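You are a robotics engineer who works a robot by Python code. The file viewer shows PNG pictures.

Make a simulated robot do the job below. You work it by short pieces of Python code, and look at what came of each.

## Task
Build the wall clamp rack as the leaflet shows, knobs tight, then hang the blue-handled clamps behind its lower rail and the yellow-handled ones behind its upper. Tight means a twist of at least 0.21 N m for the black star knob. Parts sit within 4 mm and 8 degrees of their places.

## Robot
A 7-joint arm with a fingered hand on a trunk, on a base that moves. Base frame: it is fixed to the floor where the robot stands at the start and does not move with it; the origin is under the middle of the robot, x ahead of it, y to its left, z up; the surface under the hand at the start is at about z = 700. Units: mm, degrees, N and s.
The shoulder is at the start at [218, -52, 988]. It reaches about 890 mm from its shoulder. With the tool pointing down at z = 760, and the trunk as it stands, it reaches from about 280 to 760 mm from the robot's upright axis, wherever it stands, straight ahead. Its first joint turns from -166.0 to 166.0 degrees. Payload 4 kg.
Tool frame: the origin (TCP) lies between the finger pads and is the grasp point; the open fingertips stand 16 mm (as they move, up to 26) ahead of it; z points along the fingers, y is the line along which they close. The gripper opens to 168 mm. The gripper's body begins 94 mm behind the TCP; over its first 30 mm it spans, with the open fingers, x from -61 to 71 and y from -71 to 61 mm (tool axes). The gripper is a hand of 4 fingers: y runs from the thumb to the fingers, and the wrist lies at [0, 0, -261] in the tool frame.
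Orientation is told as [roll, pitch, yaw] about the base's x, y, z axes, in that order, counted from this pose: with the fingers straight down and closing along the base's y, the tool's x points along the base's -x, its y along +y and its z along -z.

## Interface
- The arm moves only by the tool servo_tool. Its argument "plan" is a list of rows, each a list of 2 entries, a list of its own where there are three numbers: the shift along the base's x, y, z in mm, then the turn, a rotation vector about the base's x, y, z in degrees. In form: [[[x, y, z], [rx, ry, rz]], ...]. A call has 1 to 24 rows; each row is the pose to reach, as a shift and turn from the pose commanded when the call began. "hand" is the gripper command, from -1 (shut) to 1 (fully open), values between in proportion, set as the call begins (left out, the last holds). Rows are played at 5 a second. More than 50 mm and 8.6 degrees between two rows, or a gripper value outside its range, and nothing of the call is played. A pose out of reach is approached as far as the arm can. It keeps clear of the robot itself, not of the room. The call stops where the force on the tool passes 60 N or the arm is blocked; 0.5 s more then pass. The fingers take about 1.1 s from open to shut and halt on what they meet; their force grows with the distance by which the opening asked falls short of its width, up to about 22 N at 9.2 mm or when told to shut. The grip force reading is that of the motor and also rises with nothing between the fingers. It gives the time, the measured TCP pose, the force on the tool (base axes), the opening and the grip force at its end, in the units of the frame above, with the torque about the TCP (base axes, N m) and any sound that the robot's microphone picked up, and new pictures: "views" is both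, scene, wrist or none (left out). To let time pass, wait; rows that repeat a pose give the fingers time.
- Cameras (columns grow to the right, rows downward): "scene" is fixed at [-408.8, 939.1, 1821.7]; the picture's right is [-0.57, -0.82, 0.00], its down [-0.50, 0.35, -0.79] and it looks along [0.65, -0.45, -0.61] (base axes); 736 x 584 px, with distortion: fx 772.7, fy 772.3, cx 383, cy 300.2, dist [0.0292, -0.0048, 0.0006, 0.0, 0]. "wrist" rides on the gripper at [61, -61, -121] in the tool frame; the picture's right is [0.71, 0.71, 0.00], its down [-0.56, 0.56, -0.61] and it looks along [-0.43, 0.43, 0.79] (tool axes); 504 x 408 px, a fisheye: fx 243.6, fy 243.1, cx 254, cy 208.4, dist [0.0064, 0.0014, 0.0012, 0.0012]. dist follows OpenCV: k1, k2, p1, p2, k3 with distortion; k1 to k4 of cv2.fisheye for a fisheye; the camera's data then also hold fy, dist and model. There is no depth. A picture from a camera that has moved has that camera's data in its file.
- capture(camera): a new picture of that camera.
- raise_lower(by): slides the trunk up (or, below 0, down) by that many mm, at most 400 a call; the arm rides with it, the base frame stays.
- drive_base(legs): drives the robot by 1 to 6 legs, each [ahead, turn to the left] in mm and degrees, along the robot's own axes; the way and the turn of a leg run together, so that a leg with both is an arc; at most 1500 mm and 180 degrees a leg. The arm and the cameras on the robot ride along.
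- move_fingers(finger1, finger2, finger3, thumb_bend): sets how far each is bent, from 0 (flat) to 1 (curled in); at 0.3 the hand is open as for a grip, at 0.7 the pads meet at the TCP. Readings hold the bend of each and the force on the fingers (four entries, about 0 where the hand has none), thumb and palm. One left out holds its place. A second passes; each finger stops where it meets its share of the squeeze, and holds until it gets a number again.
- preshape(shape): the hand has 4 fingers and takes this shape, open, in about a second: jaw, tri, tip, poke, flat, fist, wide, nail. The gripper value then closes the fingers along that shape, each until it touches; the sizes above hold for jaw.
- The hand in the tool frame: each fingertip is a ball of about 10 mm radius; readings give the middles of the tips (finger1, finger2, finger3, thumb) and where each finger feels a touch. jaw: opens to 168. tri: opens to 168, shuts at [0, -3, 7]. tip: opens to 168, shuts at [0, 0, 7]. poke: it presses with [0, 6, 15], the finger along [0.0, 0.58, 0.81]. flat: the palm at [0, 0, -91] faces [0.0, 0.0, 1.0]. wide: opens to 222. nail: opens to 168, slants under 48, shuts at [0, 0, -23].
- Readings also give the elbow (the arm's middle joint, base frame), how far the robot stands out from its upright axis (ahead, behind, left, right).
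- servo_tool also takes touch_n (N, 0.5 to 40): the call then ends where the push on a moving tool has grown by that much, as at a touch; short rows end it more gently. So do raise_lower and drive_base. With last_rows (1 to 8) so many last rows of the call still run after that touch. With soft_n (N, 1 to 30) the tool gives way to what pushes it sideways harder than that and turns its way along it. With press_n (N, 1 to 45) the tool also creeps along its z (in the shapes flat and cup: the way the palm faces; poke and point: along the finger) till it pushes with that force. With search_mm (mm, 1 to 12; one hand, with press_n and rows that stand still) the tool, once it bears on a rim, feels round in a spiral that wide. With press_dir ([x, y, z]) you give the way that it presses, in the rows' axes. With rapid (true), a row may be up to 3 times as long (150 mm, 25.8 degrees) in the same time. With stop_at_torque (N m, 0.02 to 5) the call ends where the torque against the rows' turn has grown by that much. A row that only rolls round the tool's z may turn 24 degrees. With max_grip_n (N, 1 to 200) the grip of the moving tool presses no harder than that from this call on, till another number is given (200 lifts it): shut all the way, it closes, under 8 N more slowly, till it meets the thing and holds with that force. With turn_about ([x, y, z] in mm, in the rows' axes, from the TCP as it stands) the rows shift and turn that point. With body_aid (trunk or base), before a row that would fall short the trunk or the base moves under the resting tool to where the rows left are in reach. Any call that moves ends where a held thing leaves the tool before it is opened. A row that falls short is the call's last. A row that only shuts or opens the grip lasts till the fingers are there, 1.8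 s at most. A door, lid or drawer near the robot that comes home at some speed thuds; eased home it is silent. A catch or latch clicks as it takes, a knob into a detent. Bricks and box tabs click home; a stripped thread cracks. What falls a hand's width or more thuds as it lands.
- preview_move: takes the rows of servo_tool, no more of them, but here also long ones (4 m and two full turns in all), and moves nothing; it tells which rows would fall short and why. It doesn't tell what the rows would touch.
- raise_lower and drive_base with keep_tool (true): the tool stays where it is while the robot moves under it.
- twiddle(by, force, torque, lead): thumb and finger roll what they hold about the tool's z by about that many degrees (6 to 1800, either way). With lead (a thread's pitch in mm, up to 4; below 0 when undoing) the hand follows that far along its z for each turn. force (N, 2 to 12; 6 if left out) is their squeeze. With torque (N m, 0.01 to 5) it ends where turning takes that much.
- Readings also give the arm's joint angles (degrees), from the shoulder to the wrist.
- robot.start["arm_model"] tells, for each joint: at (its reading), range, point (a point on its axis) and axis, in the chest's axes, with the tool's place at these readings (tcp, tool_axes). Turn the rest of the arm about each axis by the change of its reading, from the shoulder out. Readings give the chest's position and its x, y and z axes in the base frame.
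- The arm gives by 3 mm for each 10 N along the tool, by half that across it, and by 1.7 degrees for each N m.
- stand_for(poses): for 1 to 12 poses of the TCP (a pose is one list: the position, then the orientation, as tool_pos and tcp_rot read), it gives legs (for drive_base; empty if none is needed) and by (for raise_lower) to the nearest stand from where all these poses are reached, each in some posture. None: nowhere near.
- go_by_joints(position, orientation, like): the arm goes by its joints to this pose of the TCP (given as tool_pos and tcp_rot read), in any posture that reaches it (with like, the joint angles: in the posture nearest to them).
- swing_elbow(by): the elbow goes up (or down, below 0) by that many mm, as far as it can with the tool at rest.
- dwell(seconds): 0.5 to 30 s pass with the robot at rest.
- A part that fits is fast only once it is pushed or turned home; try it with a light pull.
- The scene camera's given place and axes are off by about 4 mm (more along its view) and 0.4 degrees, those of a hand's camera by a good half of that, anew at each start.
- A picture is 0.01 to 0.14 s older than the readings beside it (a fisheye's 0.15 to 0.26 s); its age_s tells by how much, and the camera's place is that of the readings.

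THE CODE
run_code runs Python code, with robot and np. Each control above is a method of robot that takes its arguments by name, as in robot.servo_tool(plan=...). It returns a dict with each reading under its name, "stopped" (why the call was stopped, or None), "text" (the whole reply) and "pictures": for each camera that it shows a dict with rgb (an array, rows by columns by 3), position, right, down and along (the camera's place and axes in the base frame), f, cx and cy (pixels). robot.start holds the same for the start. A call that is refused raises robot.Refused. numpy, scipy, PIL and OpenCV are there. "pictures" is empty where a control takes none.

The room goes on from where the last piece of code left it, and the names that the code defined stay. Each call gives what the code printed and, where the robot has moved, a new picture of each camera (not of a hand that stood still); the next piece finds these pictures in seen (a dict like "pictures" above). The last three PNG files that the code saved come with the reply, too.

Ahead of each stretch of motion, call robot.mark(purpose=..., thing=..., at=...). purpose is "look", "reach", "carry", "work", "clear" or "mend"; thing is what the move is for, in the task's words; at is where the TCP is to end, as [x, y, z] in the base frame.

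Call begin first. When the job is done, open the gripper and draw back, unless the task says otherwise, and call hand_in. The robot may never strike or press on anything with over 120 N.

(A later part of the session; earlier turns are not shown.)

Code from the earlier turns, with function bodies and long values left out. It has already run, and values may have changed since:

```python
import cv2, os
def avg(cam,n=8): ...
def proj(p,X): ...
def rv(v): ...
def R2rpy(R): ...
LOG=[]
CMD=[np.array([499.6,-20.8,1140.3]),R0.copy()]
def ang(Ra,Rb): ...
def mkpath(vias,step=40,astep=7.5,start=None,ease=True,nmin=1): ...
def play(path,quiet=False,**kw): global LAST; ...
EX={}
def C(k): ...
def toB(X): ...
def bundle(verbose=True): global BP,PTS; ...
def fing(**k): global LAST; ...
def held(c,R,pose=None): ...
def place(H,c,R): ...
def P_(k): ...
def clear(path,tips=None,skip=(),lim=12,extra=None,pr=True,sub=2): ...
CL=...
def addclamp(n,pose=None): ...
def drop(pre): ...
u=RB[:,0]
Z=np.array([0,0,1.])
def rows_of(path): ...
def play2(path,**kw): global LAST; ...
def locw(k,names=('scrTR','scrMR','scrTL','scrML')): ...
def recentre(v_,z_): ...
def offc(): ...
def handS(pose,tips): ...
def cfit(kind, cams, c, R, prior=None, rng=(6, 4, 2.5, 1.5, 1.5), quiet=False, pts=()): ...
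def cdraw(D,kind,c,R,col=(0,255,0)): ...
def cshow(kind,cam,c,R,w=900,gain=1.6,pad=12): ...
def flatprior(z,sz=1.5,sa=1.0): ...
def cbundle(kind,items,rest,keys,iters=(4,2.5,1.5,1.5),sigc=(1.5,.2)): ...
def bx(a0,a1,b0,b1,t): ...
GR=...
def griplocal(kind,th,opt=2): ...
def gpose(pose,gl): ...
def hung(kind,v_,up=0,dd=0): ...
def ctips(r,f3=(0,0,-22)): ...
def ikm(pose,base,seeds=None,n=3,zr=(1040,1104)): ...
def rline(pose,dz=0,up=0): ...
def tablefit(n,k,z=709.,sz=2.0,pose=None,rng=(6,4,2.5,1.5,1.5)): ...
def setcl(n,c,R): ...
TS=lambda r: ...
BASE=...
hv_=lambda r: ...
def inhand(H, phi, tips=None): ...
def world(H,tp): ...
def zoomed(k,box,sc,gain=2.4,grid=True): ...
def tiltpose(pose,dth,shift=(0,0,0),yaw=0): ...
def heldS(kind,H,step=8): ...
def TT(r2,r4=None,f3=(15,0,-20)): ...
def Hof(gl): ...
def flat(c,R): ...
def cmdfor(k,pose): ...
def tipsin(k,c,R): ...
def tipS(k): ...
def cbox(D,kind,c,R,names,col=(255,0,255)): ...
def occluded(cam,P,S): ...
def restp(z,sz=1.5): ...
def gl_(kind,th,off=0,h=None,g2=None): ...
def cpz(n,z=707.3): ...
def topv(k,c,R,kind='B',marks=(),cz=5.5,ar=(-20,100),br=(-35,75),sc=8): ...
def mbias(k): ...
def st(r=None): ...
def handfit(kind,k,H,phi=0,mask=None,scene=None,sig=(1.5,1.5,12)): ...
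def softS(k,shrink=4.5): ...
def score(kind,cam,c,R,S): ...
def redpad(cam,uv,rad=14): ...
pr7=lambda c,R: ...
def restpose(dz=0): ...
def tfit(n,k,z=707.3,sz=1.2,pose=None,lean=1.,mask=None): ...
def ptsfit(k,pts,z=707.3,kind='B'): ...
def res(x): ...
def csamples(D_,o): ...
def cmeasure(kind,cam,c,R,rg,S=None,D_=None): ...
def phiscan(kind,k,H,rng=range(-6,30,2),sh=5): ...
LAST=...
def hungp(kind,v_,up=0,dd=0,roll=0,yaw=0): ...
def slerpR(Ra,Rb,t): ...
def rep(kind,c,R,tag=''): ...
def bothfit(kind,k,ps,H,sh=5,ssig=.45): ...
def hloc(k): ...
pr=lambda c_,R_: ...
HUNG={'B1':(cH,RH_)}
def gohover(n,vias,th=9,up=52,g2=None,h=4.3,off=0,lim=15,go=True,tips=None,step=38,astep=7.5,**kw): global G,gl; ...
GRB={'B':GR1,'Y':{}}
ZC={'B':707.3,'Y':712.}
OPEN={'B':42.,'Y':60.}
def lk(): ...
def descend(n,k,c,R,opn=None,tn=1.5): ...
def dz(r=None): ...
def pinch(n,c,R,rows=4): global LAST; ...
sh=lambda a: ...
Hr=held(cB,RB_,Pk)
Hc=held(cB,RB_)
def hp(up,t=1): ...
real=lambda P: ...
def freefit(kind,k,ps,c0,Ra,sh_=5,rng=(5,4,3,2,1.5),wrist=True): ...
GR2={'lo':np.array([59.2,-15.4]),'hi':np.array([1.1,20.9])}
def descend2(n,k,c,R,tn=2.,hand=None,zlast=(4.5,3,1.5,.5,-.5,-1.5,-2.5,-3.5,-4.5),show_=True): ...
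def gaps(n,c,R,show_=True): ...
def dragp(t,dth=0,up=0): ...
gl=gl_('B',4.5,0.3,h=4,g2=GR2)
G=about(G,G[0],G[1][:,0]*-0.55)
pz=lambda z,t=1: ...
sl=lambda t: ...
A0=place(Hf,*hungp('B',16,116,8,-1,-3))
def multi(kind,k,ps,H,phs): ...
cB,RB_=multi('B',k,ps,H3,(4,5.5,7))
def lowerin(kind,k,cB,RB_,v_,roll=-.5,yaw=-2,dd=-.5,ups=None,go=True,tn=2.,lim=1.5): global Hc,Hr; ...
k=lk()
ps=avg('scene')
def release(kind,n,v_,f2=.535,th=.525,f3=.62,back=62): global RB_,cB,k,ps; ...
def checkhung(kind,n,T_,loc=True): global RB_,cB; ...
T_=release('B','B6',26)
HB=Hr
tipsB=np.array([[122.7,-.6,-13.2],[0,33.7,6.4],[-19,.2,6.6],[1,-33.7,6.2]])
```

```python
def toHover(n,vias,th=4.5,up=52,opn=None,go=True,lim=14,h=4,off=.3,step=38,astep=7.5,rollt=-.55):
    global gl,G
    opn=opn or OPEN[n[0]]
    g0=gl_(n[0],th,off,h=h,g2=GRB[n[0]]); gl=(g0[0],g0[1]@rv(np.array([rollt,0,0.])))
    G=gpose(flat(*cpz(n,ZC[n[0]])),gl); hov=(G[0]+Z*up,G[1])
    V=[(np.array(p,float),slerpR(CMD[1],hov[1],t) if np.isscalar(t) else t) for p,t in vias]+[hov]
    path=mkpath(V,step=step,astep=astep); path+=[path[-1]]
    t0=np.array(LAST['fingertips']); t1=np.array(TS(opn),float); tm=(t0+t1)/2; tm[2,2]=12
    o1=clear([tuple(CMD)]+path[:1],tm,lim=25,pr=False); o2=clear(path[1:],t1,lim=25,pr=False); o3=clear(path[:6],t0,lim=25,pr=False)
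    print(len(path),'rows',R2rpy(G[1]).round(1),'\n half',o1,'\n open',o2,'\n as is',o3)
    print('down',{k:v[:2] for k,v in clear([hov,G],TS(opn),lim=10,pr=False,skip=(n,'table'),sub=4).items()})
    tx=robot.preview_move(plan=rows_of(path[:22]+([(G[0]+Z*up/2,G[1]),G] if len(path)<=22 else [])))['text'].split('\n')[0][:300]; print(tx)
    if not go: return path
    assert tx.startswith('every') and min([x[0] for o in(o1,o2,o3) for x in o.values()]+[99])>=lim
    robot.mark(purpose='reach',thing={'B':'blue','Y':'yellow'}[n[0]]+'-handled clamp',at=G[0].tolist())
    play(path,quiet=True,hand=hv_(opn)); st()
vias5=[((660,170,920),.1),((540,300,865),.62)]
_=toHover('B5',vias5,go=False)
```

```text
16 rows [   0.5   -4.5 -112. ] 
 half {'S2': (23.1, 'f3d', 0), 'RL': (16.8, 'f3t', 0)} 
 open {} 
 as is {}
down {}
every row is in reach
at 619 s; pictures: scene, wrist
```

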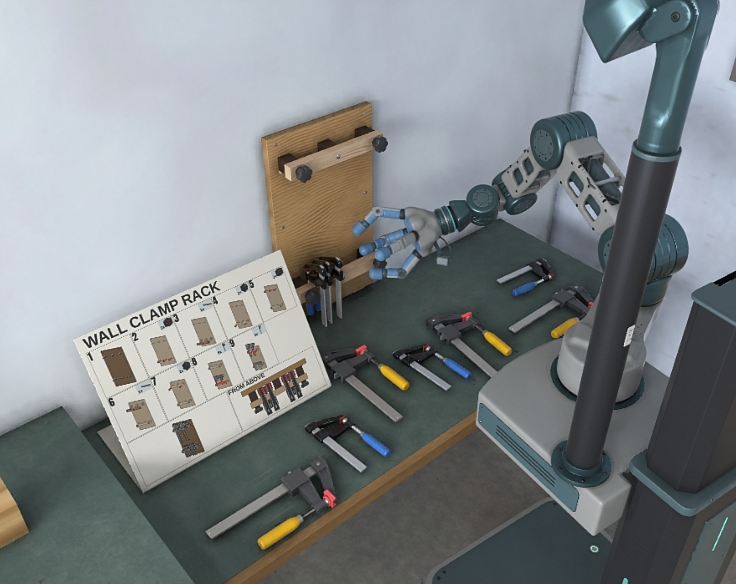

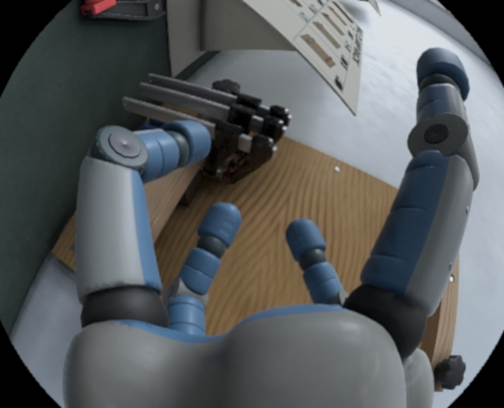

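```python
toHover('B5',vias5)
k=lk(); c,R=tfit('B5',k,mask=softS(k,4)); cv2.imwrite('b.png',cshow('B',C(k),c,R,1000,1.9).im[...,::-1])
assert np.linalg.norm(c[:2]-CL['B5'][:2])<6
setcl('B5',c,R)
k,c,R=descend2('B5',k,c,R,tn=2)
```

```text
16 rows [   0.5   -4.5 -112. ] 
 half {'S2': (23.1, 'f3d', 0), 'RL': (16.8, 'f3t', 0)} 
 open {} 
 as is {}
down {}
every row is in reach
622.2 tip pos [501.1, 455.6, 771.0] [0.7, -4.8, -111.9] F [0.2, 0.3, -0.4] tq [0.03, 0.04, -0.03] bend [0.05, 0.55, 0.04, 0.55] ff [0.0, 0.1, 0.0, 0.1, 0.1, 0.0] tips [[123.6, 0.1, -13.2], [0.4, 40.2, 6.7], [-123.6, -0.4, -12.8], [0.5, -41.6, 7.0]] touch-tip [None, None, None, None] None None
   fisheye {'bar': (26, 0.07), 'cross': (9, 0.08), 'head': (3, 0.21), 'neck': (4, 0.06), 'tail': (5, 0.18)}
B5 w135 [528.62 466.56 706.89] -170.2 [1.19 1.31]
626.0 stopped in row 12: the force on the tool changed by as much as was asked; the commanded pose now lies on the row's line, as far along as the tool got F [-0.22 -0.18  1.5 ] tq 0.003 tcp [293.39 260.26 718.4 ] fk [293.78 259.67 718.67] [   5.2   85.6 -113.6] [9.2, -78.4, 57.8, 82.8, 0.3, 43.6, 91.2] [0.0, 0.0, 0.0, 0.1, 0.9, 0.0] None
626.0 tip pos [498.9, 460.8, 718.4] [0.4, -4.4, -112.3] F [-0.2, -0.2, 1.5] tq [0.05, 0.02, 0.0] bend [0.05, 0.55, 0.04, 0.55] ff [0.0, 0.0, 0.0, 0.1, 0.9, 0.0] tips [[123.6, 0.1, -13.2], [0.4, 40.2, 6.7], [-123.6, -0.4, -12.8], [0.5, -41.6, 7.0]] touch-tip [None, None, None, [5.6, -2.8, 10.8]] stopped in row 12: the force on the tool changed by as much as was asked; the commanded pose now lies on the row's line, as far along as the tool got None
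   fisheye {'bar': (9, 0.06), 'cross': (9, 0.13), 'head': (3, 0.38), 'neck': (9, 0.12), 'tail': (5, 0.1)}
B5 w136 [529.37 466.23 706.77] -170.5 [1.21 1.2 ]
thumb gap,n,c 8.4 -0.8 3.4  f2 gap,n,c 4.9 -0.9 4.8
at 626 s; pictures: scene, wrist, b.png, a.png
```

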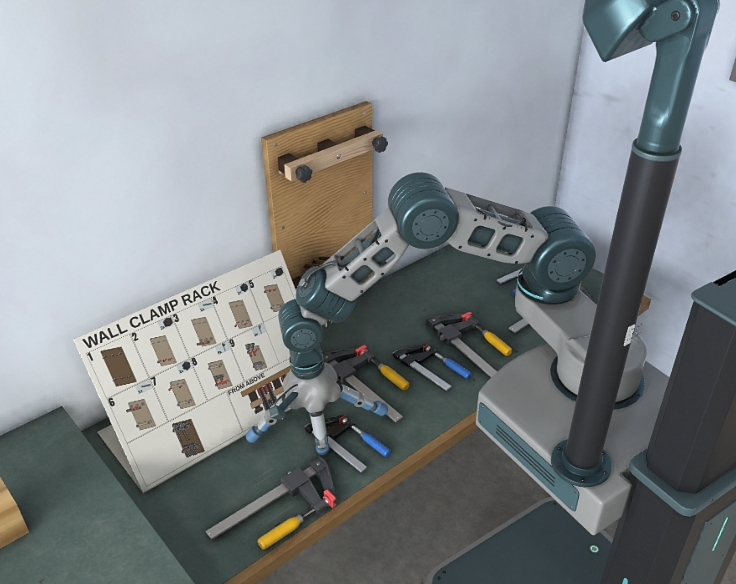

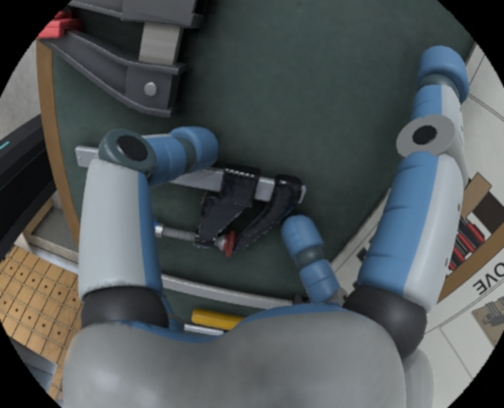

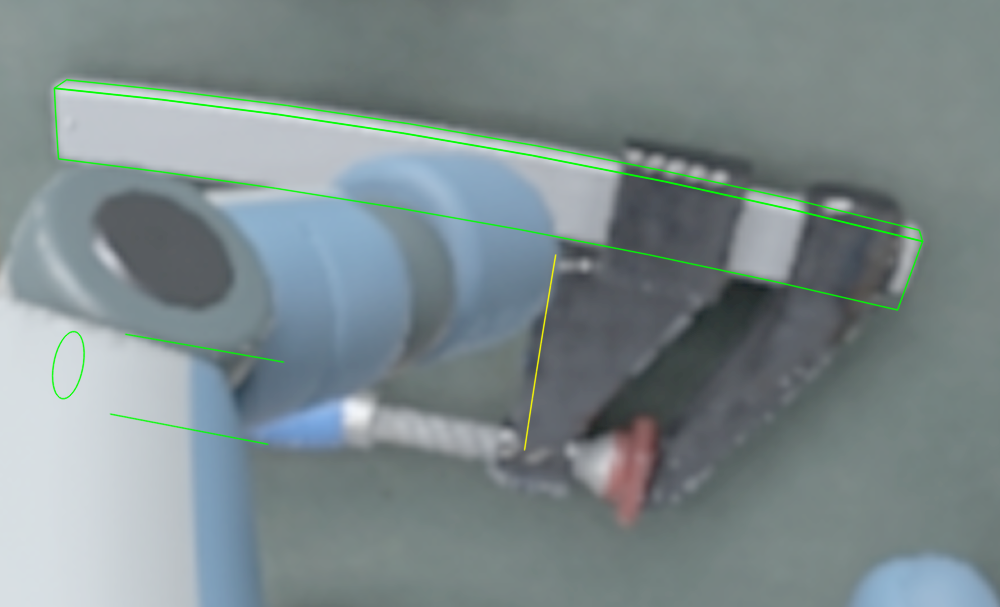

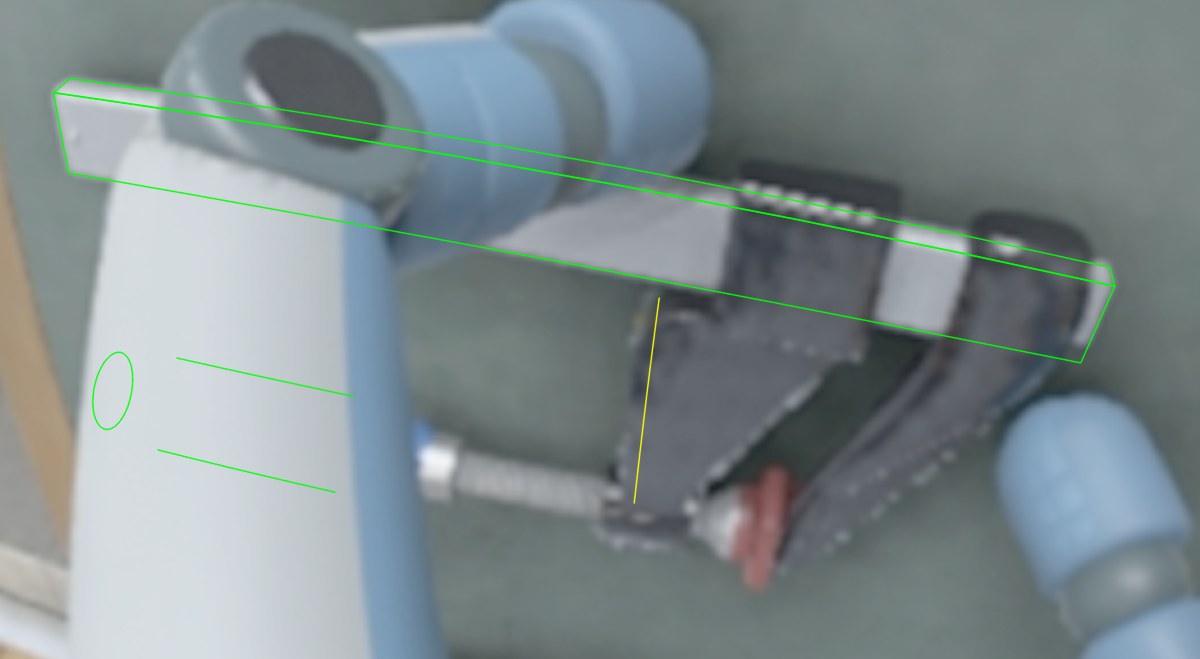

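```python
def pinch2(n,c,R,de=0,dn=0,droll=0,dz_=-.3,rows=4):
    global LAST
    Q=CMD[1]@rv(np.array([droll,0,0.])); p=CMD[0]+CMD[1][:,1]*de-CMD[1][:,0]*dn; p[2]=CMD[0][2]+dz_
    robot.mark(purpose='work',thing={'B':'blue','Y':'yellow'}[n[0]]+'-handled clamp',at=p.tolist())
    LAST=robot.servo_tool(plan=rows_of([(p,Q)]*rows),hand=-1); LOG.append(LAST); CMD[0],CMD[1]=p,Q; st()
    k=lk(); c,R=tfit(n,k,z=ZC[n[0]]-.4,pose=(c,R),mask=softS(k,5)); t=np.array(LAST['fingertips']); print('tips',tipsin(k,c,R)[[1,3]].tolist(),'apart',round(t[1,1]-t[3,1],1))
    cv2.imwrite('a.png',cshow(n[0],C(k),c,R,1200,1.9).im[...,::-1])
    return k,c,R,held(c,R,P_(k))
k,c,R,H0=pinch2('B5',c,R,de=1.0,dn=.7,droll=.3,dz_=-.4)
```

```text
627.2 tip pos [501.3, 458.7, 717.3] [0.5, -4.3, -112.3] F [0.18, 0.04, 0.54] tq [0.01, -0.06, 0.01] bend [0.11, 0.58, 0.1, 0.58] ff [0.0, 19.5, 0.1, 0.0, 19.5, 0.0] tips [[116.8, -0.2, -6.8], [-0.5, 35.0, 5.8], [-118.1, 0.2, -7.6], [0.7, -32.9, 5.5]] touch-tip [None, [-0.4, -6.4, 0.8], None, [-0.2, 7.3, 1.1]] None None
   fisheye {'bar': (11, 0.06), 'cross': (9, 0.12), 'head': (3, 0.43), 'hend': (3, 0.08), 'neck': (8, 0.15), 'tail': (5, 0.22)}
B5 w137 [529.99 464.66 706.72] -170.9 [1.31 0.71]
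tips [[0.4, 20.8, 5.4], [57.7, -15.6, 4.3]] apart 67.9
at 627 s; pictures: scene, wrist, a.png
```

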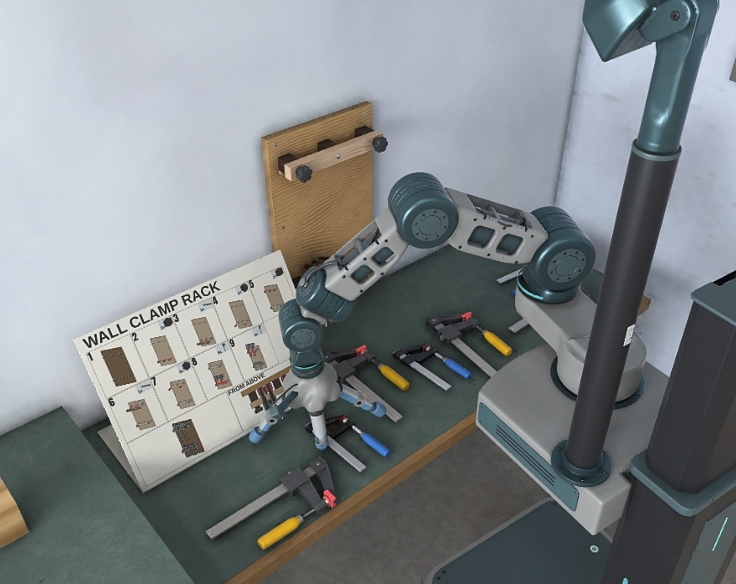

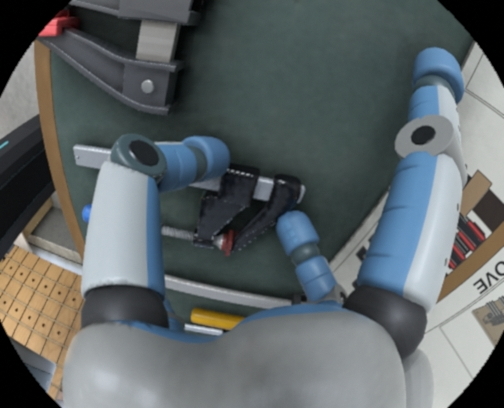

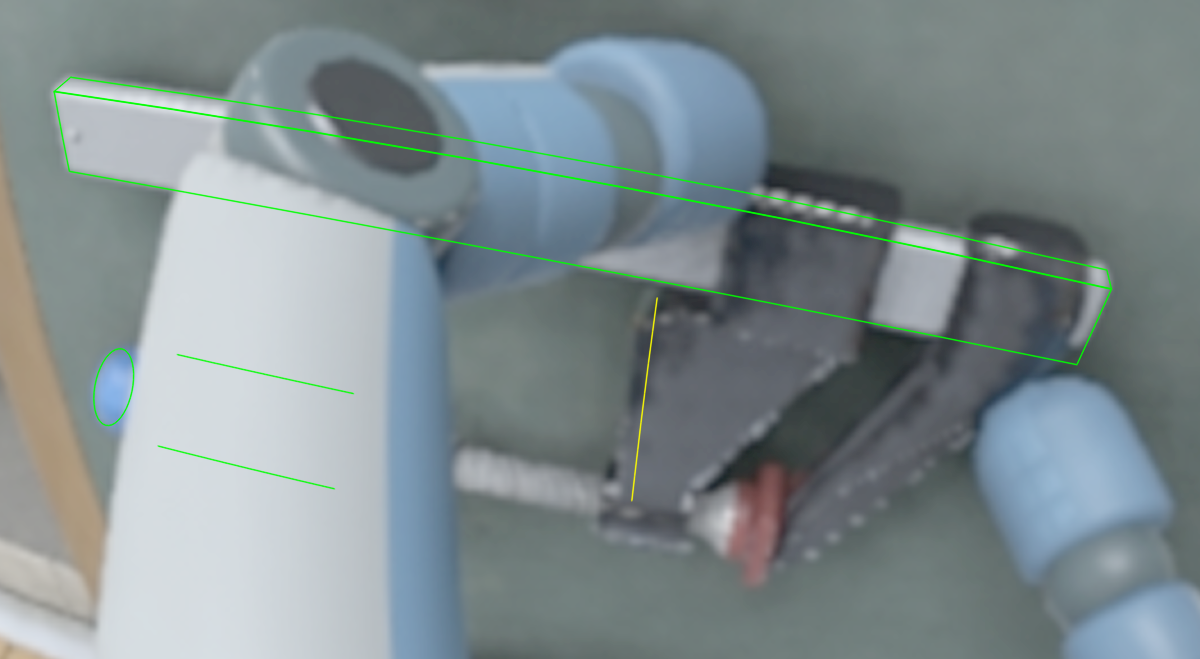

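```python
def lift(n,H0,h=45,rng=range(-4,20,1)):
    global k
    drop(n); robot.mark(purpose='carry',thing={'B':'blue','Y':'yellow'}[n[0]]+'-handled clamp',at=(CMD[0]+Z*h).tolist())
    p_=CMD[0].copy(); Q_=CMD[1].copy()
    play([(p_+Z*z*h/45,Q_) for z in (4,11,20,29,37,43,45)],quiet=True); st()
    k=lk(); ph=phiscan(n[0],k,H0,rng); H1=handfit(n[0],k,H0,ph,softS(k,4))
    cv2.imwrite('a.png',cshow(n[0],C(k),*world(H1,P_(k)),1200,1.7).im[...,::-1]); return H1
H1=lift('B5',H0)
```

```text
629.0 tip pos [499.2, 459.1, 762.5] [0.4, -4.5, -112.3] F [0.5, 0.2, -1.4] tq [0.07, -0.05, 0.01] bend [0.27, 0.58, 0.17, 0.58] ff [0.0, 19.9, 0.0, 0.0, 20.7, 0.0] tips [[97.3, -0.1, 4.9], [-0.5, 35.0, 5.8], [-109.1, -0.3, 0.1], [0.7, -32.9, 5.5]] touch-tip [None, [-0.9, -6.7, 1.7], None, [-0.6, 7.3, 0.6]] None None
[(-4, 11), (-3, 11), (-2, 11), (-1, 13), (0, 13), (1, 13), (2, 17), (3, 22), (4, 26), (5, 24), (6, 19), (7, 21), (8, 33), (9, 30), (10, 26), (11, 25), (12, 22), (13, 18), (14, 17), (15, 17), (16, 21), (17, 21), (18, 22), (19, 20)]
   fisheye {'bar': (11, 0.21), 'cross': (9, 0.17), 'head': (3, 0.29), 'hend': (2, 0.6), 'neck': (7, 0.1), 'tail': (4, 0.3)}
w138 theta 12.2 clamp incline [-0.9 -7.8] tips [[0.2, 19.7, 6.5], [58.8, -14.4, 2.6]]
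at 629 s; pictures: scene, wrist, a.png
```

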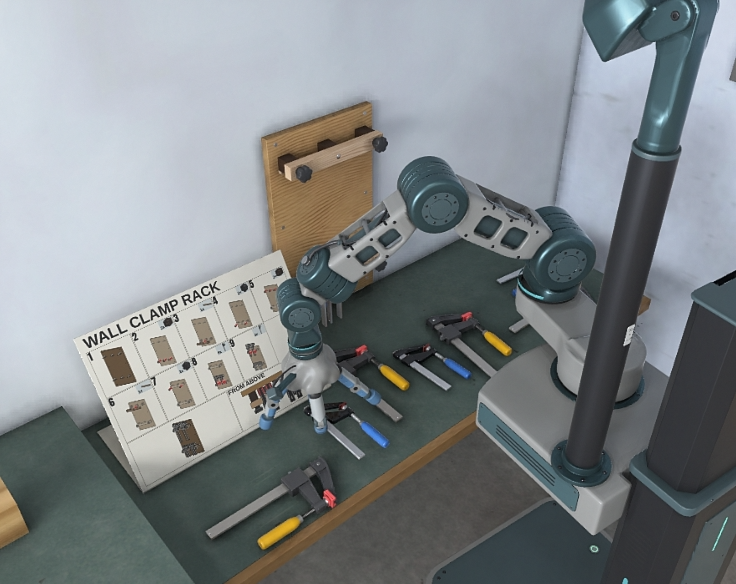

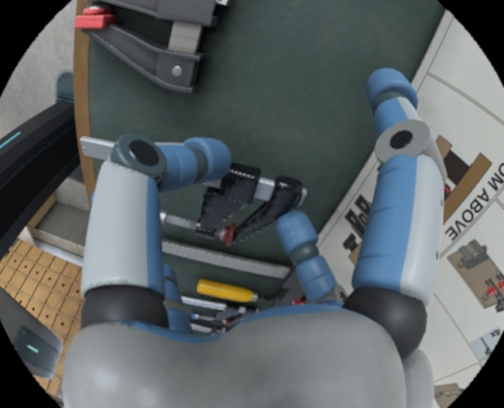

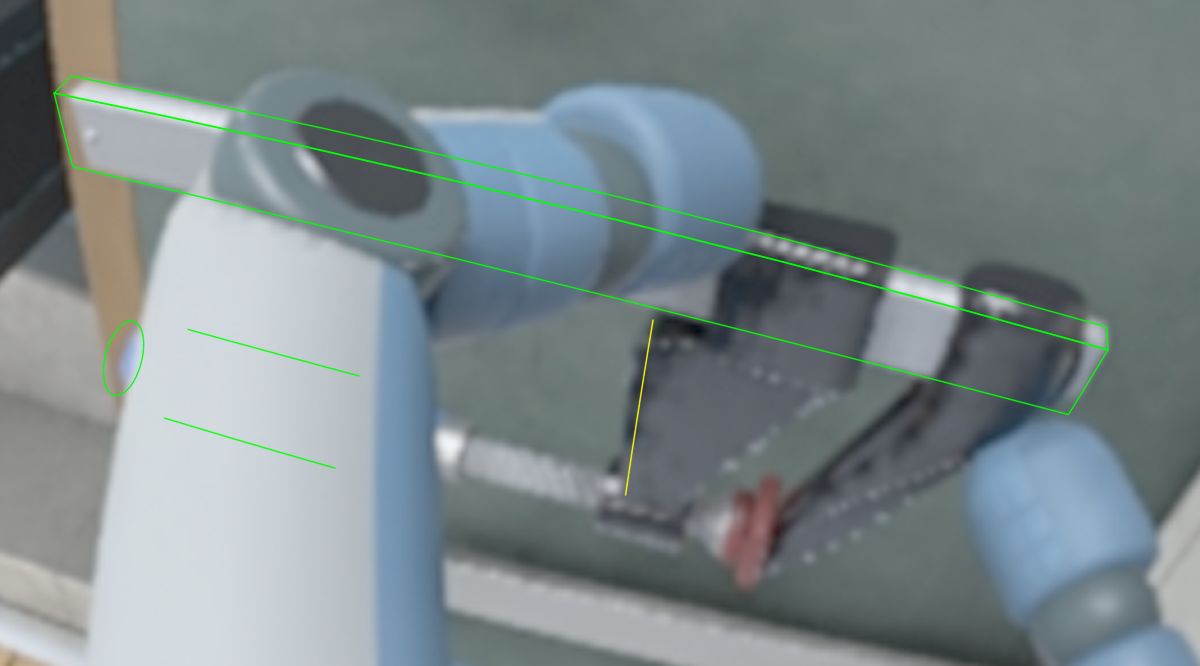

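```python
robot.mark(purpose='work',thing='blue-handled clamp',at=CMD[0].tolist())
fing(finger1=0.06,finger3=0.64); st()
fing(finger3=0.64); st()
fing(finger3=0.64); st()
k=lk(); ph=phiscan('B',k,H0,range(4,30,1)); H3=handfit('B',k,H0,ph,softS(k,4)); print(tipsin(k,*world(H3,P_(k))))
cv2.imwrite('a.png',cshow('B',C(k),*world(H3,P_(k)),1200,1.7).im[...,::-1])
```

```text
clock=630.1; stopped=None; contact_force=[0.6, 0.7, -2.0]; grip_width=114.5; bend=[0.05, 0.59, 0.34, 0.59]; finger forces=[0.0, 19.1, 0.0, 0.0, 19.8, 0.0]; fingertips=[[123.7, -0.4, -11.9], [-0.2, 34.3, 5.8], [-82.8, 0.6, 12.1], [0.5, -32.9, 6.9]]
630.1 fingers pos [499.2, 458.9, 762.3] [0.4, -4.5, -112.3] F [-0.06, 0.1, -1.96] tq [0.04, -0.03, 0.04] bend [0.05, 0.59, 0.34, 0.59] ff [0.0, 19.1, 0.0, 0.0, 19.8, 0.0] tips [[123.7, -0.4, -11.9], [-0.2, 34.3, 5.8], [-82.8, 0.6, 12.1], [0.5, -32.9, 6.9]] touch-tip [None, [-0.6, -6.6, 1.2], None, [1.1, 4.9, 0.3]] None None
clock=631.1; stopped=None; contact_force=[0.6, 0.8, -2.5]; grip_width=118.5; bend=[0.0, 0.59, 0.47, 0.59]; finger forces=[0.0, 19.0, 0.3, 0.1, 19.8, 0.0]; fingertips=[[126.9, -0.7, -15.6], [-0.2, 34.3, 5.8], [-55.7, 0.3, 17.2], [0.5, -32.9, 6.9]]
631.1 fingers pos [499.1, 458.9, 762.3] [0.4, -4.5, -112.3] F [0.03, 0.01, -1.89] tq [0.02, -0.08, 0.01] bend [0.0, 0.59, 0.47, 0.59] ff [0.0, 19.0, 0.3, 0.1, 19.8, 0.0] tips [[126.9, -0.7, -15.6], [-0.2, 34.3, 5.8], [-55.7, 0.3, 17.2], [0.5, -32.9, 6.9]] touch-tip [None, [-0.8, -8.1, 0.3], None, [0.5, 4.1, 0.0]] None None
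clock=632.0; stopped=None; contact_force=[-1.2, 0.0, -1.9]; grip_width=118.5; bend=[0.0, 0.59, 0.51, 0.59]; finger forces=[0.1, 18.8, 0.6, 0.1, 20.9, 0.1]; fingertips=[[126.9, -0.7, -15.6], [-0.2, 34.3, 5.8], [-46.1, -0.7, 16.1], [0.5, -32.9, 6.9]]
632.0 fingers pos [499.1, 458.9, 762.3] [0.4, -4.5, -112.3] F [0.11, -0.03, -1.97] tq [0.08, -0.07, 0.03] bend [0.0, 0.59, 0.51, 0.59] ff [0.1, 18.8, 0.6, 0.1, 20.9, 0.1] tips [[126.9, -0.7, -15.6], [-0.2, 34.3, 5.8], [-46.1, -0.7, 16.1], [0.5, -32.9, 6.9]] touch-tip [None, [-1.2, -7.4, 0.8], [3.4, 0.8, 8.0], [-0.6, 5.2, 1.4]] None None
[(4, 23), (5, 24), (6, 20), (7, 16), (8, 17), (9, 18), (10, 18), (11, 16), (12, 16), (13, 15), (14, 14), (15, 15), (16, 19), (17, 20), (18, 21), (19, 26), (20, 25), (21, 22), (22, 18), (23, 20), (24, 21), (25, 17), (26, 15), (27, 14), (28, 15), (29, 14)]
   fisheye {'bar': (13, 0.16), 'cross': (8, 0.44), 'head': (3, 0.29), 'neck': (6, 0.06), 'tail': (5, 0.08)}
w139 theta 20.6 clamp incline [ -7.7 -13.8] tips [[-0.5, 19.1, 6.4], [57.5, -14.8, 4.5]]
[[ -33.7 -107.9  -18.6]
 [  -0.5   19.1    6.4]
 [  53.1   41.9   12.5]
 [  57.5  -14.8    4.5]]
at 632 s; pictures: scene, wrist, a.png
```

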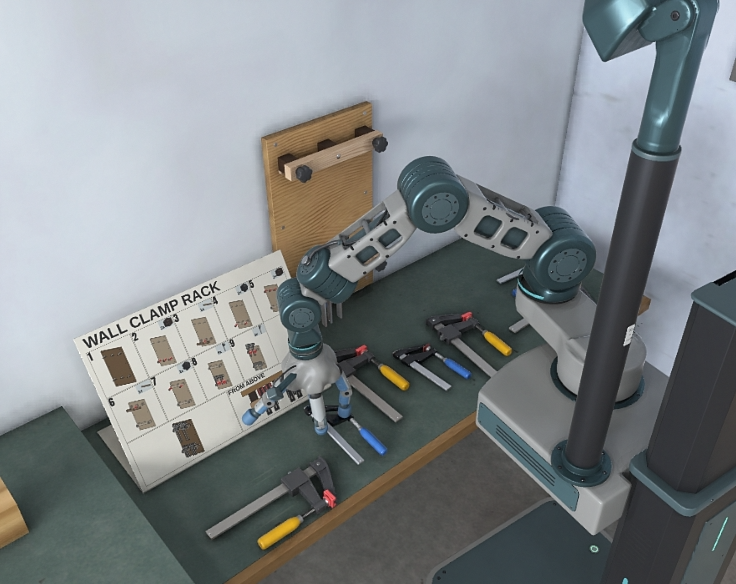

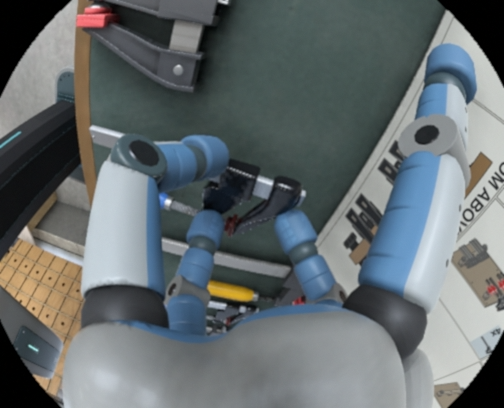

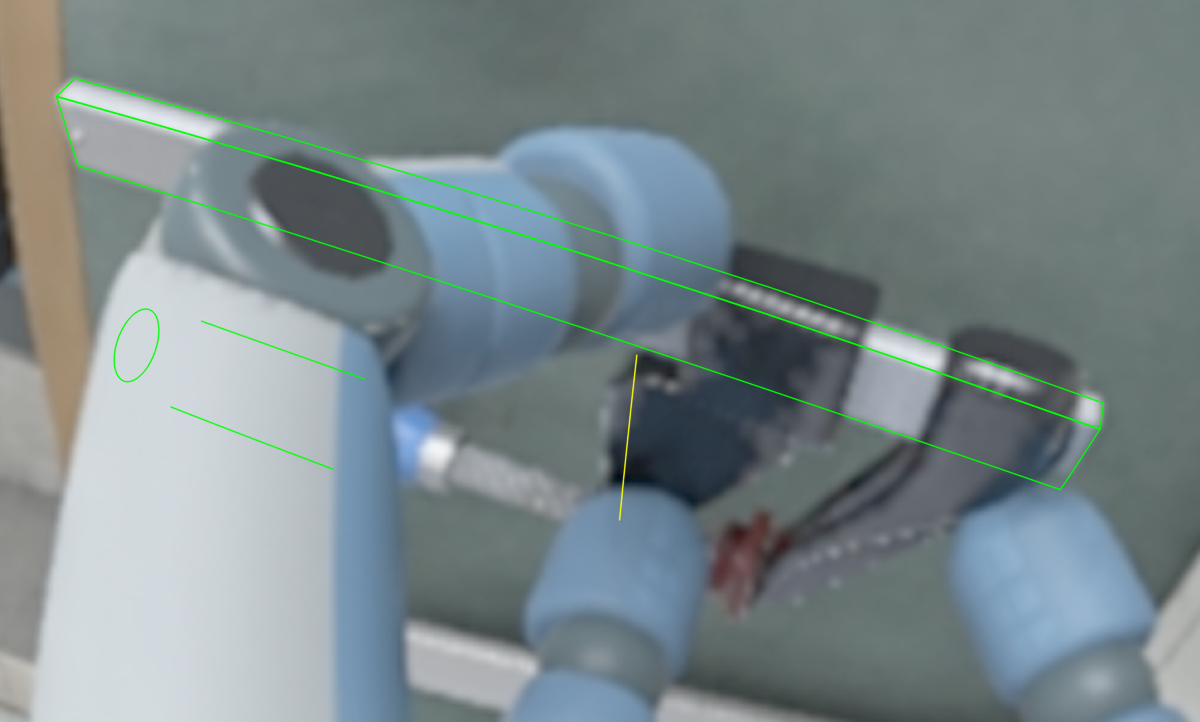

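```python
def carry(kind,Hf,v_,vias,up=116,dd=8,go=True,dphs=(-8,0,8),lim=8,step=34,astep=6,pre=75,roll=-.5,yaw=-2):
    global k,ps,A0
    A0=place(Hf,*hungp(kind,v_,up,dd,roll,yaw))
    V=[(CMD[0]+np.array(p[1:]) if p[0]=='+' else np.array(p,float),slerpR(CMD[1],A0[1],t)) for p,t in vias]+[(A0[0]-u*pre+Z*2,A0[1]),A0]
    path=mkpath(V,step=step,astep=astep); path+=[path[-1]]; print(len(path),'rows',round(ang(CMD[1],A0[1])))
    os=[clear(path[2:],lim=22,extra=heldS(kind,inhand(Hf,d_))) for d_ in dphs]
    tx=robot.preview_move(plan=rows_of(path[:24]))['text'].split('\n')[0][:400]; print(tx)
    if not go: return path
    assert tx.startswith('every') and min([x[0] for o in os for x in o.values()]+[99])>=lim
    robot.mark(purpose='carry',thing={'B':'blue','Y':'yellow'}[kind]+'-handled clamp',at=place(Hf,*hungp(kind,v_))[0].tolist())
    play(path,quiet=True); st(); print(LAST['joint angles'])
    k=lk(); ps=avg('scene')
def thetaof(H): return np.degrees(np.arccos(-H[1][2,2]))
Hf=inhand(H0,31-thetaof(H0)); print(thetaof(Hf),thetaof(H0))
vc=[(('+',-6,-10,55),.06),((500,330,900),.5),((570,220,975),.88)]
_=carry('B',Hf,-28,vc,go=False)
```

```text
30.792883995419178 3.263762685610015
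23 rows 97
clear {'RL': (18.2, 'held', np.float64(18.5)), 'board': (13.2, 'held', 20)}
clear {'RL': (18.1, 'held', np.float64(18.5)), 'board': (13.4, 'held', 20), 'S1': (21.6, 'held', 19)}
clear {'RL': (19.1, 'held', np.float64(18.5)), 'S1': (18.3, 'held', 19), 'board': (13.8, 'held', 19), 'B6pad': (21.5, 'held', 19)}
every row is in reach
at 632 s; pictures: scene, wrist
```

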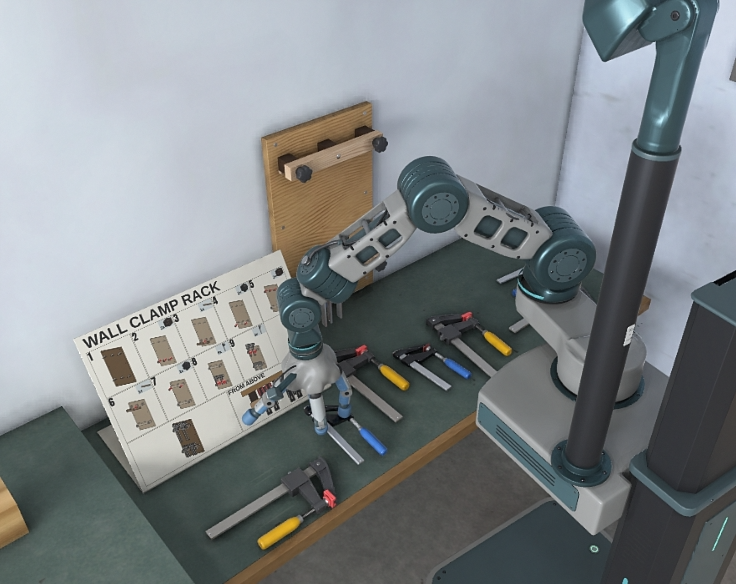

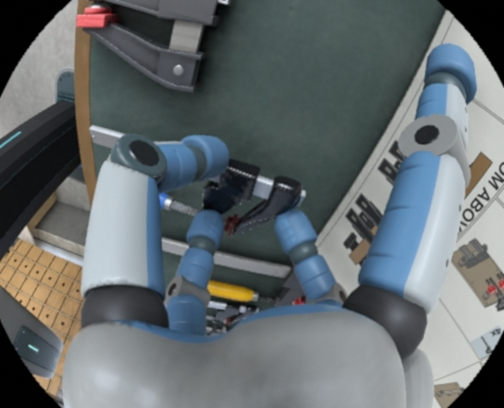

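```python
fing(finger3=0.625); st()
def pinch_ok():
    t=np.array(LAST['fingertips']); tc=LAST['touch']; ff=LAST['finger forces']
    return min(ff[1],ff[4])>14 and tc[1] is not None and tc[3] is not None and tc[1][2]-t[1,2]<2.8 and tc[3][2]-t[3,2]<2.8
assert pinch_ok()
carry('B',Hf,-28,vc)
def hloc2(k):
    uv=proj(C(k),PTS['hLM'])[0]
    if occluded(C(k),np.array(PTS['hLM'])[None],softS(k,3))[0]: print('hole hidden'); return
    hloc(k)
    if np.linalg.norm(EX[k][:3])>4.5: print('rejected'); EX.pop(k)
hloc2(k); print('reading',toB(np.array(LAST['tool_pos'])),'cmd',toB(CMD[0]),'P_',toB(P_(k)[0]))
ph=phiscan('B',k,Hf,range(-12,12,1)); cB,RB_=multi('B',k,ps,Hf,(ph-2,ph,ph+2))
```

```text
clock=632.9; stopped=None; contact_force=[0.1, 0.0, -2.6]; grip_width=118.5; bend=[0.0, 0.59, 0.51, 0.59]; finger forces=[0.0, 18.9, 0.3, 0.1, 20.3, 0.0]; fingertips=[[126.9, -0.7, -15.6], [-0.2, 34.3, 5.8], [-45.9, -0.4, 14.6], [0.5, -32.9, 6.9]]
632.9 fingers pos [499.1, 458.9, 762.3] [0.4, -4.5, -112.3] F [-0.32, -0.11, -1.76] tq [0.06, -0.05, 0.04] bend [0.0, 0.59, 0.51, 0.59] ff [0.0, 18.9, 0.3, 0.1, 20.3, 0.0] tips [[126.9, -0.7, -15.6], [-0.2, 34.3, 5.8], [-45.9, -0.4, 14.6], [0.5, -32.9, 6.9]] touch-tip [None, [-0.7, -7.7, 1.5], [2.8, 0.7, 9.2], [-0.3, 5.0, -0.3]] None None
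23 rows 97
clear {'RL': (18.2, 'held', np.float64(18.5)), 'board': (13.2, 'held', 20)}
clear {'RL': (18.1, 'held', np.float64(18.5)), 'board': (13.4, 'held', 20), 'S1': (21.6, 'held', 19)}
clear {'RL': (19.1, 'held', np.float64(18.5)), 'S1': (18.3, 'held', 19), 'board': (13.8, 'held', 19), 'B6pad': (21.5, 'held', 19)}
every row is in reach
638.0 fingers pos [745.3, 190.4, 987.2] [72.4, 27.2, -31.1] F [0.1, -0.1, -1.9] tq [-0.03, 0.06, -0.03] bend [0.0, 0.59, 0.51, 0.58] ff [0.0, 16.6, 0.3, 0.0, 20.5, 0.1] tips [[126.9, -0.7, -15.6], [0.2, 33.4, 5.8], [-45.8, 0.3, 13.8], [0.5, -32.9, 6.9]] touch-tip [None, [-0.5, -5.6, 2.3], [3.3, -0.1, 8.4], [1.1, 4.9, 0.6]] None None
[68.8, -63.1, 47.8, 91.7, -67.1, -2.4, -18.3]
hole [107.15 117.42] [105.74 115.92]
local [ 1.4   0.07  1.21  0.02 -0.05 -0.02] [0.06 0.06]
reading [ 79.27 -36.35 987.2 ] cmd [ 81.44 -36.24 987.7 ] P_ [ 78.31 -37.46 989.19]
[(-12, 11), (-11, 13), (-10, 15), (-9, 15), (-8, 15), (-7, 16), (-6, 17), (-5, 14), (-4, 16), (-3, 15), (-2, 14), (-1, 13), (0, 13), (1, 15), (2, 14), (3, 10), (4, 15), (5, 16), (6, 15), (7, 16), (8, 17), (9, 14), (10, 10), (11, 16)]
   fisheye {'bar': (14, 0.4), 'cross': (7, 0.33), 'head': (1, 0.81), 'neck': (6, 0.83), 'tail': (4, 0.15)}
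   radial {'bar': (31, 0.15), 'cross': (9, 0.77), 'handle': (9, 0.22), 'head': (3, 0.72), 'hend': (3, 0.25), 'neck': (9, 0.46), 'tail': (5, 0.49)}
both bar@rail [ 81.4 -31.1 952. ] handle end [ 28.8 -51.8 851.7] pad [ 24.2 -38.  975.3] rot about u,v,z [-6.55  1.58 -9.58]
-8 theta 21.4 score 31.4 66.8 [[0.3, 22.2, 5.8], [52.4, 44.5, 13.8], [57.2, -11.5, 2.1]]
   fisheye {'bar': (8, 0.18), 'cross': (7, 0.49), 'neck': (3, 0.29)}
   radial {'bar': (25, 0.25), 'cross': (7, 0.58), 'handle': (9, 0.15), 'head': (3, 0.59), 'hend': (2, 0.21), 'neck': (9, 0.35)}
both bar@rail [ 75.7 -28.1 951.5] handle end [ 18.7 -41.2 852.3] pad [ 19.  -33.2 976.5] rot about u,v,z [-3.66 -0.37 -6.67]
-6 theta 25.3 score 18.5 46.5 [[0.4, 18.8, 7.3], [52.7, 38.8, 19.0], [56.5, -16.6, 4.8]]
   fisheye {'bar': (12, 0.63), 'cross': (7, 0.42), 'neck': (2, 0.2), 'tail': (2, 1.63)}
   radial {'bar': (27, 0.26), 'cross': (9, 0.8), 'handle': (9, 0.13), 'head': (3, 0.79), 'hend': (2, 0.06), 'neck': (9, 0.4), 'tail': (1, 0.6)}
both bar@rail [ 75.7 -27.9 951.7] handle end [ 18.5 -40.5 852.5] pad [ 19.3 -34.  976.9] rot about u,v,z [-2.94 -0.54 -7.43]
-4 theta 25.0 score 19.3 47.8 [[0.6, 19.1, 6.4], [52.7, 39.2, 18.5], [56.5, -16.5, 5.2]]
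BEST bar@rail [ 81.4 -31.1 952. ] handle end [ 28.8 -51.8 851.7] pad [ 24.2 -38.  975.3] rot about u,v,z [-6.55  1.58 -9.58]
at 638 s; pictures: scene, wrist, a.png, b.png
```

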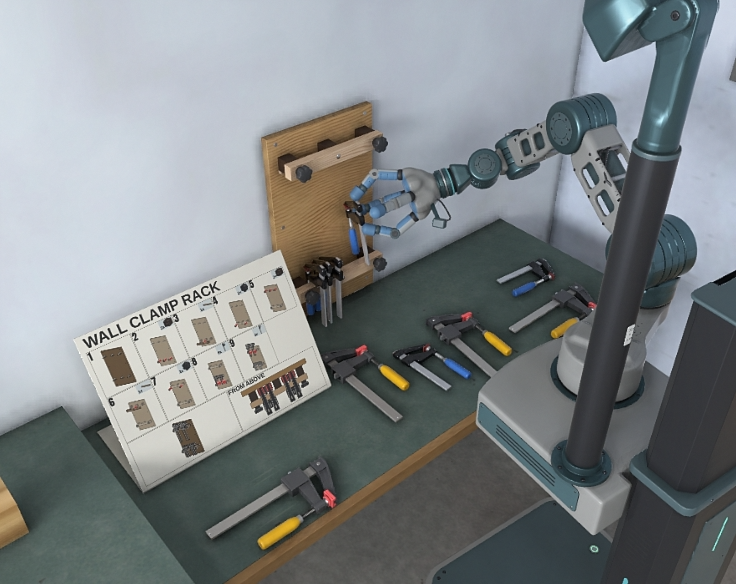

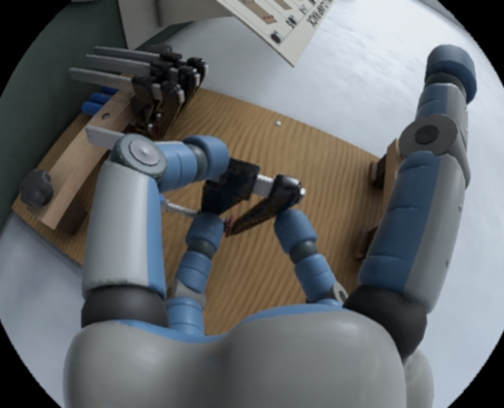

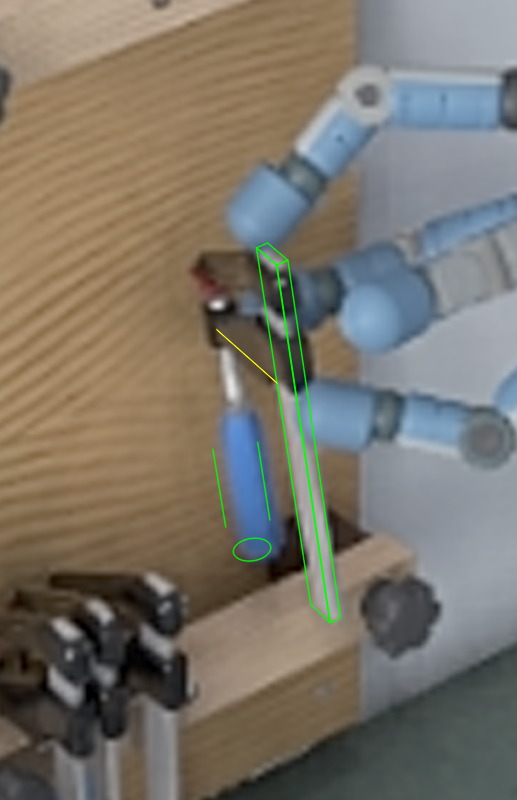

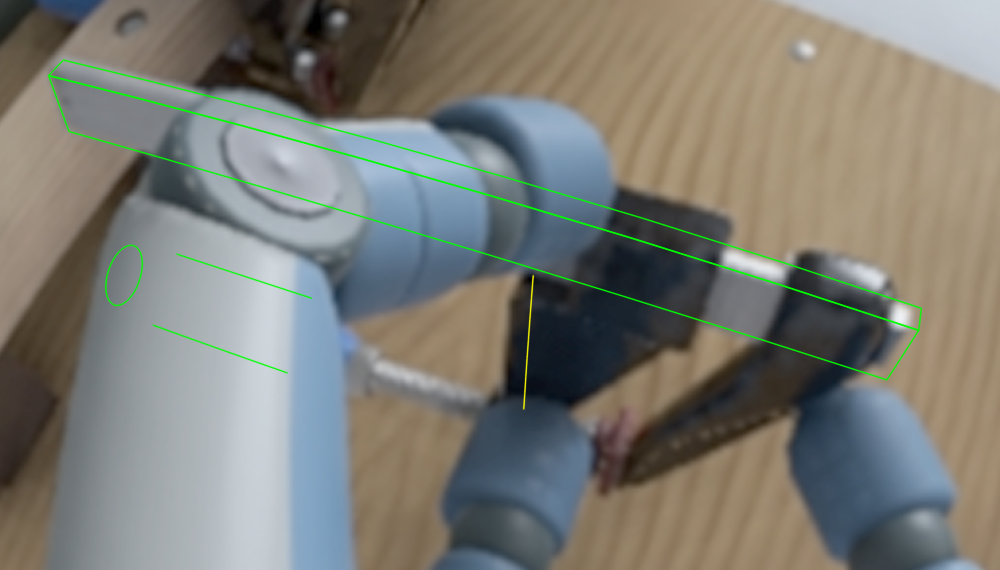

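```python
cB,RB_=multi('B',k,ps,Hf,(-13,-11,-9))
Pk=P_(k); Hr=held(cB,RB_,Pk)
for roll,yaw in((0,0),(-2,-4),(-3,-6),(-4,-8)):
    for r3,z3 in((46,13.8),(36,11.5),(26,8)):
        tp_=np.array(LAST['fingertips']); tp_[2]=[-r3,0,z3]; A=place(Hr,*hungp('B',-27,-2.5,0,roll,yaw))
        print(roll,yaw,r3,{a:b[:2] for a,b in clear([A],tp_,lim=10,pr=False).items()})
    print('   ',ikm(A,BASE,seeds=[LAST['joint angles']])[0],robot.preview_move(plan=rows_of([place(Hr,*hungp('B',-27,60,0,roll,yaw)),A]))['text'].split('\n')[0][:200])
```

```text
fisheye {'bar': (14, 0.12), 'cross': (7, 0.34), 'head': (1, 1.43), 'hend': (3, 0.14), 'neck': (6, 0.38), 'tail': (5, 0.21)}
   radial {'bar': (31, 0.14), 'cross': (7, 0.5), 'handle': (18, 0.21), 'head': (3, 0.3), 'hend': (3, 0.19), 'neck': (8, 0.19), 'tail': (5, 0.41)}
both bar@rail [ 80.7 -30.7 951.9] handle end [ 30.5 -55.8 851.3] pad [ 23.9 -41.1 974.8] rot about u,v,z [ -7.1    2.27 -13.37]
-13 theta 17.8 score 39.0 65.7 [[-0.0, 21.0, 5.6], [51.8, 44.6, 11.5], [57.4, -12.0, 3.5]]
   fisheye {'bar': (14, 0.12), 'cross': (7, 0.39), 'head': (1, 1.45), 'hend': (3, 0.18), 'neck': (6, 0.39), 'tail': (5, 0.24)}
   radial {'bar': (31, 0.13), 'cross': (7, 0.53), 'handle': (18, 0.21), 'head': (3, 0.33), 'hend': (3, 0.21), 'neck': (8, 0.16), 'tail': (5, 0.42)}
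both bar@rail [ 80.7 -30.7 951.9] handle end [ 30.5 -55.8 851.3] pad [ 23.9 -41.1 974.8] rot about u,v,z [ -7.1    2.26 -13.35]
-11 theta 17.8 score 39.0 65.6 [[-0.0, 21.1, 5.6], [51.8, 44.6, 11.5], [57.4, -12.0, 3.5]]
   fisheye {'bar': (14, 0.17), 'cross': (8, 0.35), 'head': (1, 1.44), 'hend': (2, 1.28), 'neck': (5, 0.48), 'tail': (5, 0.32)}
   radial {'bar': (31, 0.19), 'cross': (6, 0.5), 'handle': (9, 0.31), 'head': (3, 0.29), 'hend': (3, 0.48), 'neck': (9, 0.2), 'tail': (5, 0.4)}
both bar@rail [ 81.1 -30.6 951.8] handle end [ 29.6 -52.3 851.1] pad [ 23.7 -37.6 974.5] rot about u,v,z [-7.    2.17 -9.85]
-9 theta 21.0 score 35.7 66.2 [[-0.0, 21.4, 6.8], [51.9, 44.2, 14.3], [57.3, -11.8, 2.8]]
BEST bar@rail [ 80.7 -30.7 951.9] handle end [ 30.5 -55.8 851.3] pad [ 23.9 -41.1 974.8] rot about u,v,z [ -7.1    2.27 -13.37]
0 0 46 {'S2': (0.9, 'f3d'), 'RL': (-0.8, 'f3d')}
0 0 36 {'S2': (2.5, 'f3k'), 'RL': (1.9, 'f3k')}
0 0 26 {'S2': (3.5, 'f3k'), 'RL': (2.5, 'f3k')}
    -2 would fall short: row 1, 2 (row 1: joint 5 at its end (1 is at the shoulder); short by 4.0 mm and 1.0 degrees; no clear posture reaches the last pose from here; it does with the base 100.0 mm ahead an
-2 -4 46 {'S2': (3.5, 'f3d'), 'RL': (-0.5, 'f3d')}
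-2 -4 36 {'S2': (6.3, 'f3d'), 'RL': (3.9, 'f3d')}
-2 -4 26 {'S2': (7.8, 'f3k'), 'RL': (5.0, 'f3k')}
    4 every row is in reach
-3 -6 46 {'S2': (4.8, 'f3d'), 'RL': (-0.2, 'f3d')}
-3 -6 36 {'S2': (8.0, 'f3d'), 'RL': (4.2, 'f3d')}
-3 -6 26 {'RL': (6.2, 'f3k')}
    7 every row is in reach
-4 -8 46 {'S2': (6.2, 'f3d'), 'RL': (0.0, 'f3d')}
-4 -8 36 {'S2': (9.9, 'f3d'), 'RL': (4.5, 'f3d')}
-4 -8 26 {'RL': (7.4, 'f3k')}
    9 every row is in reach
at 638 s; pictures: scene, wrist, a.png, b.png
```

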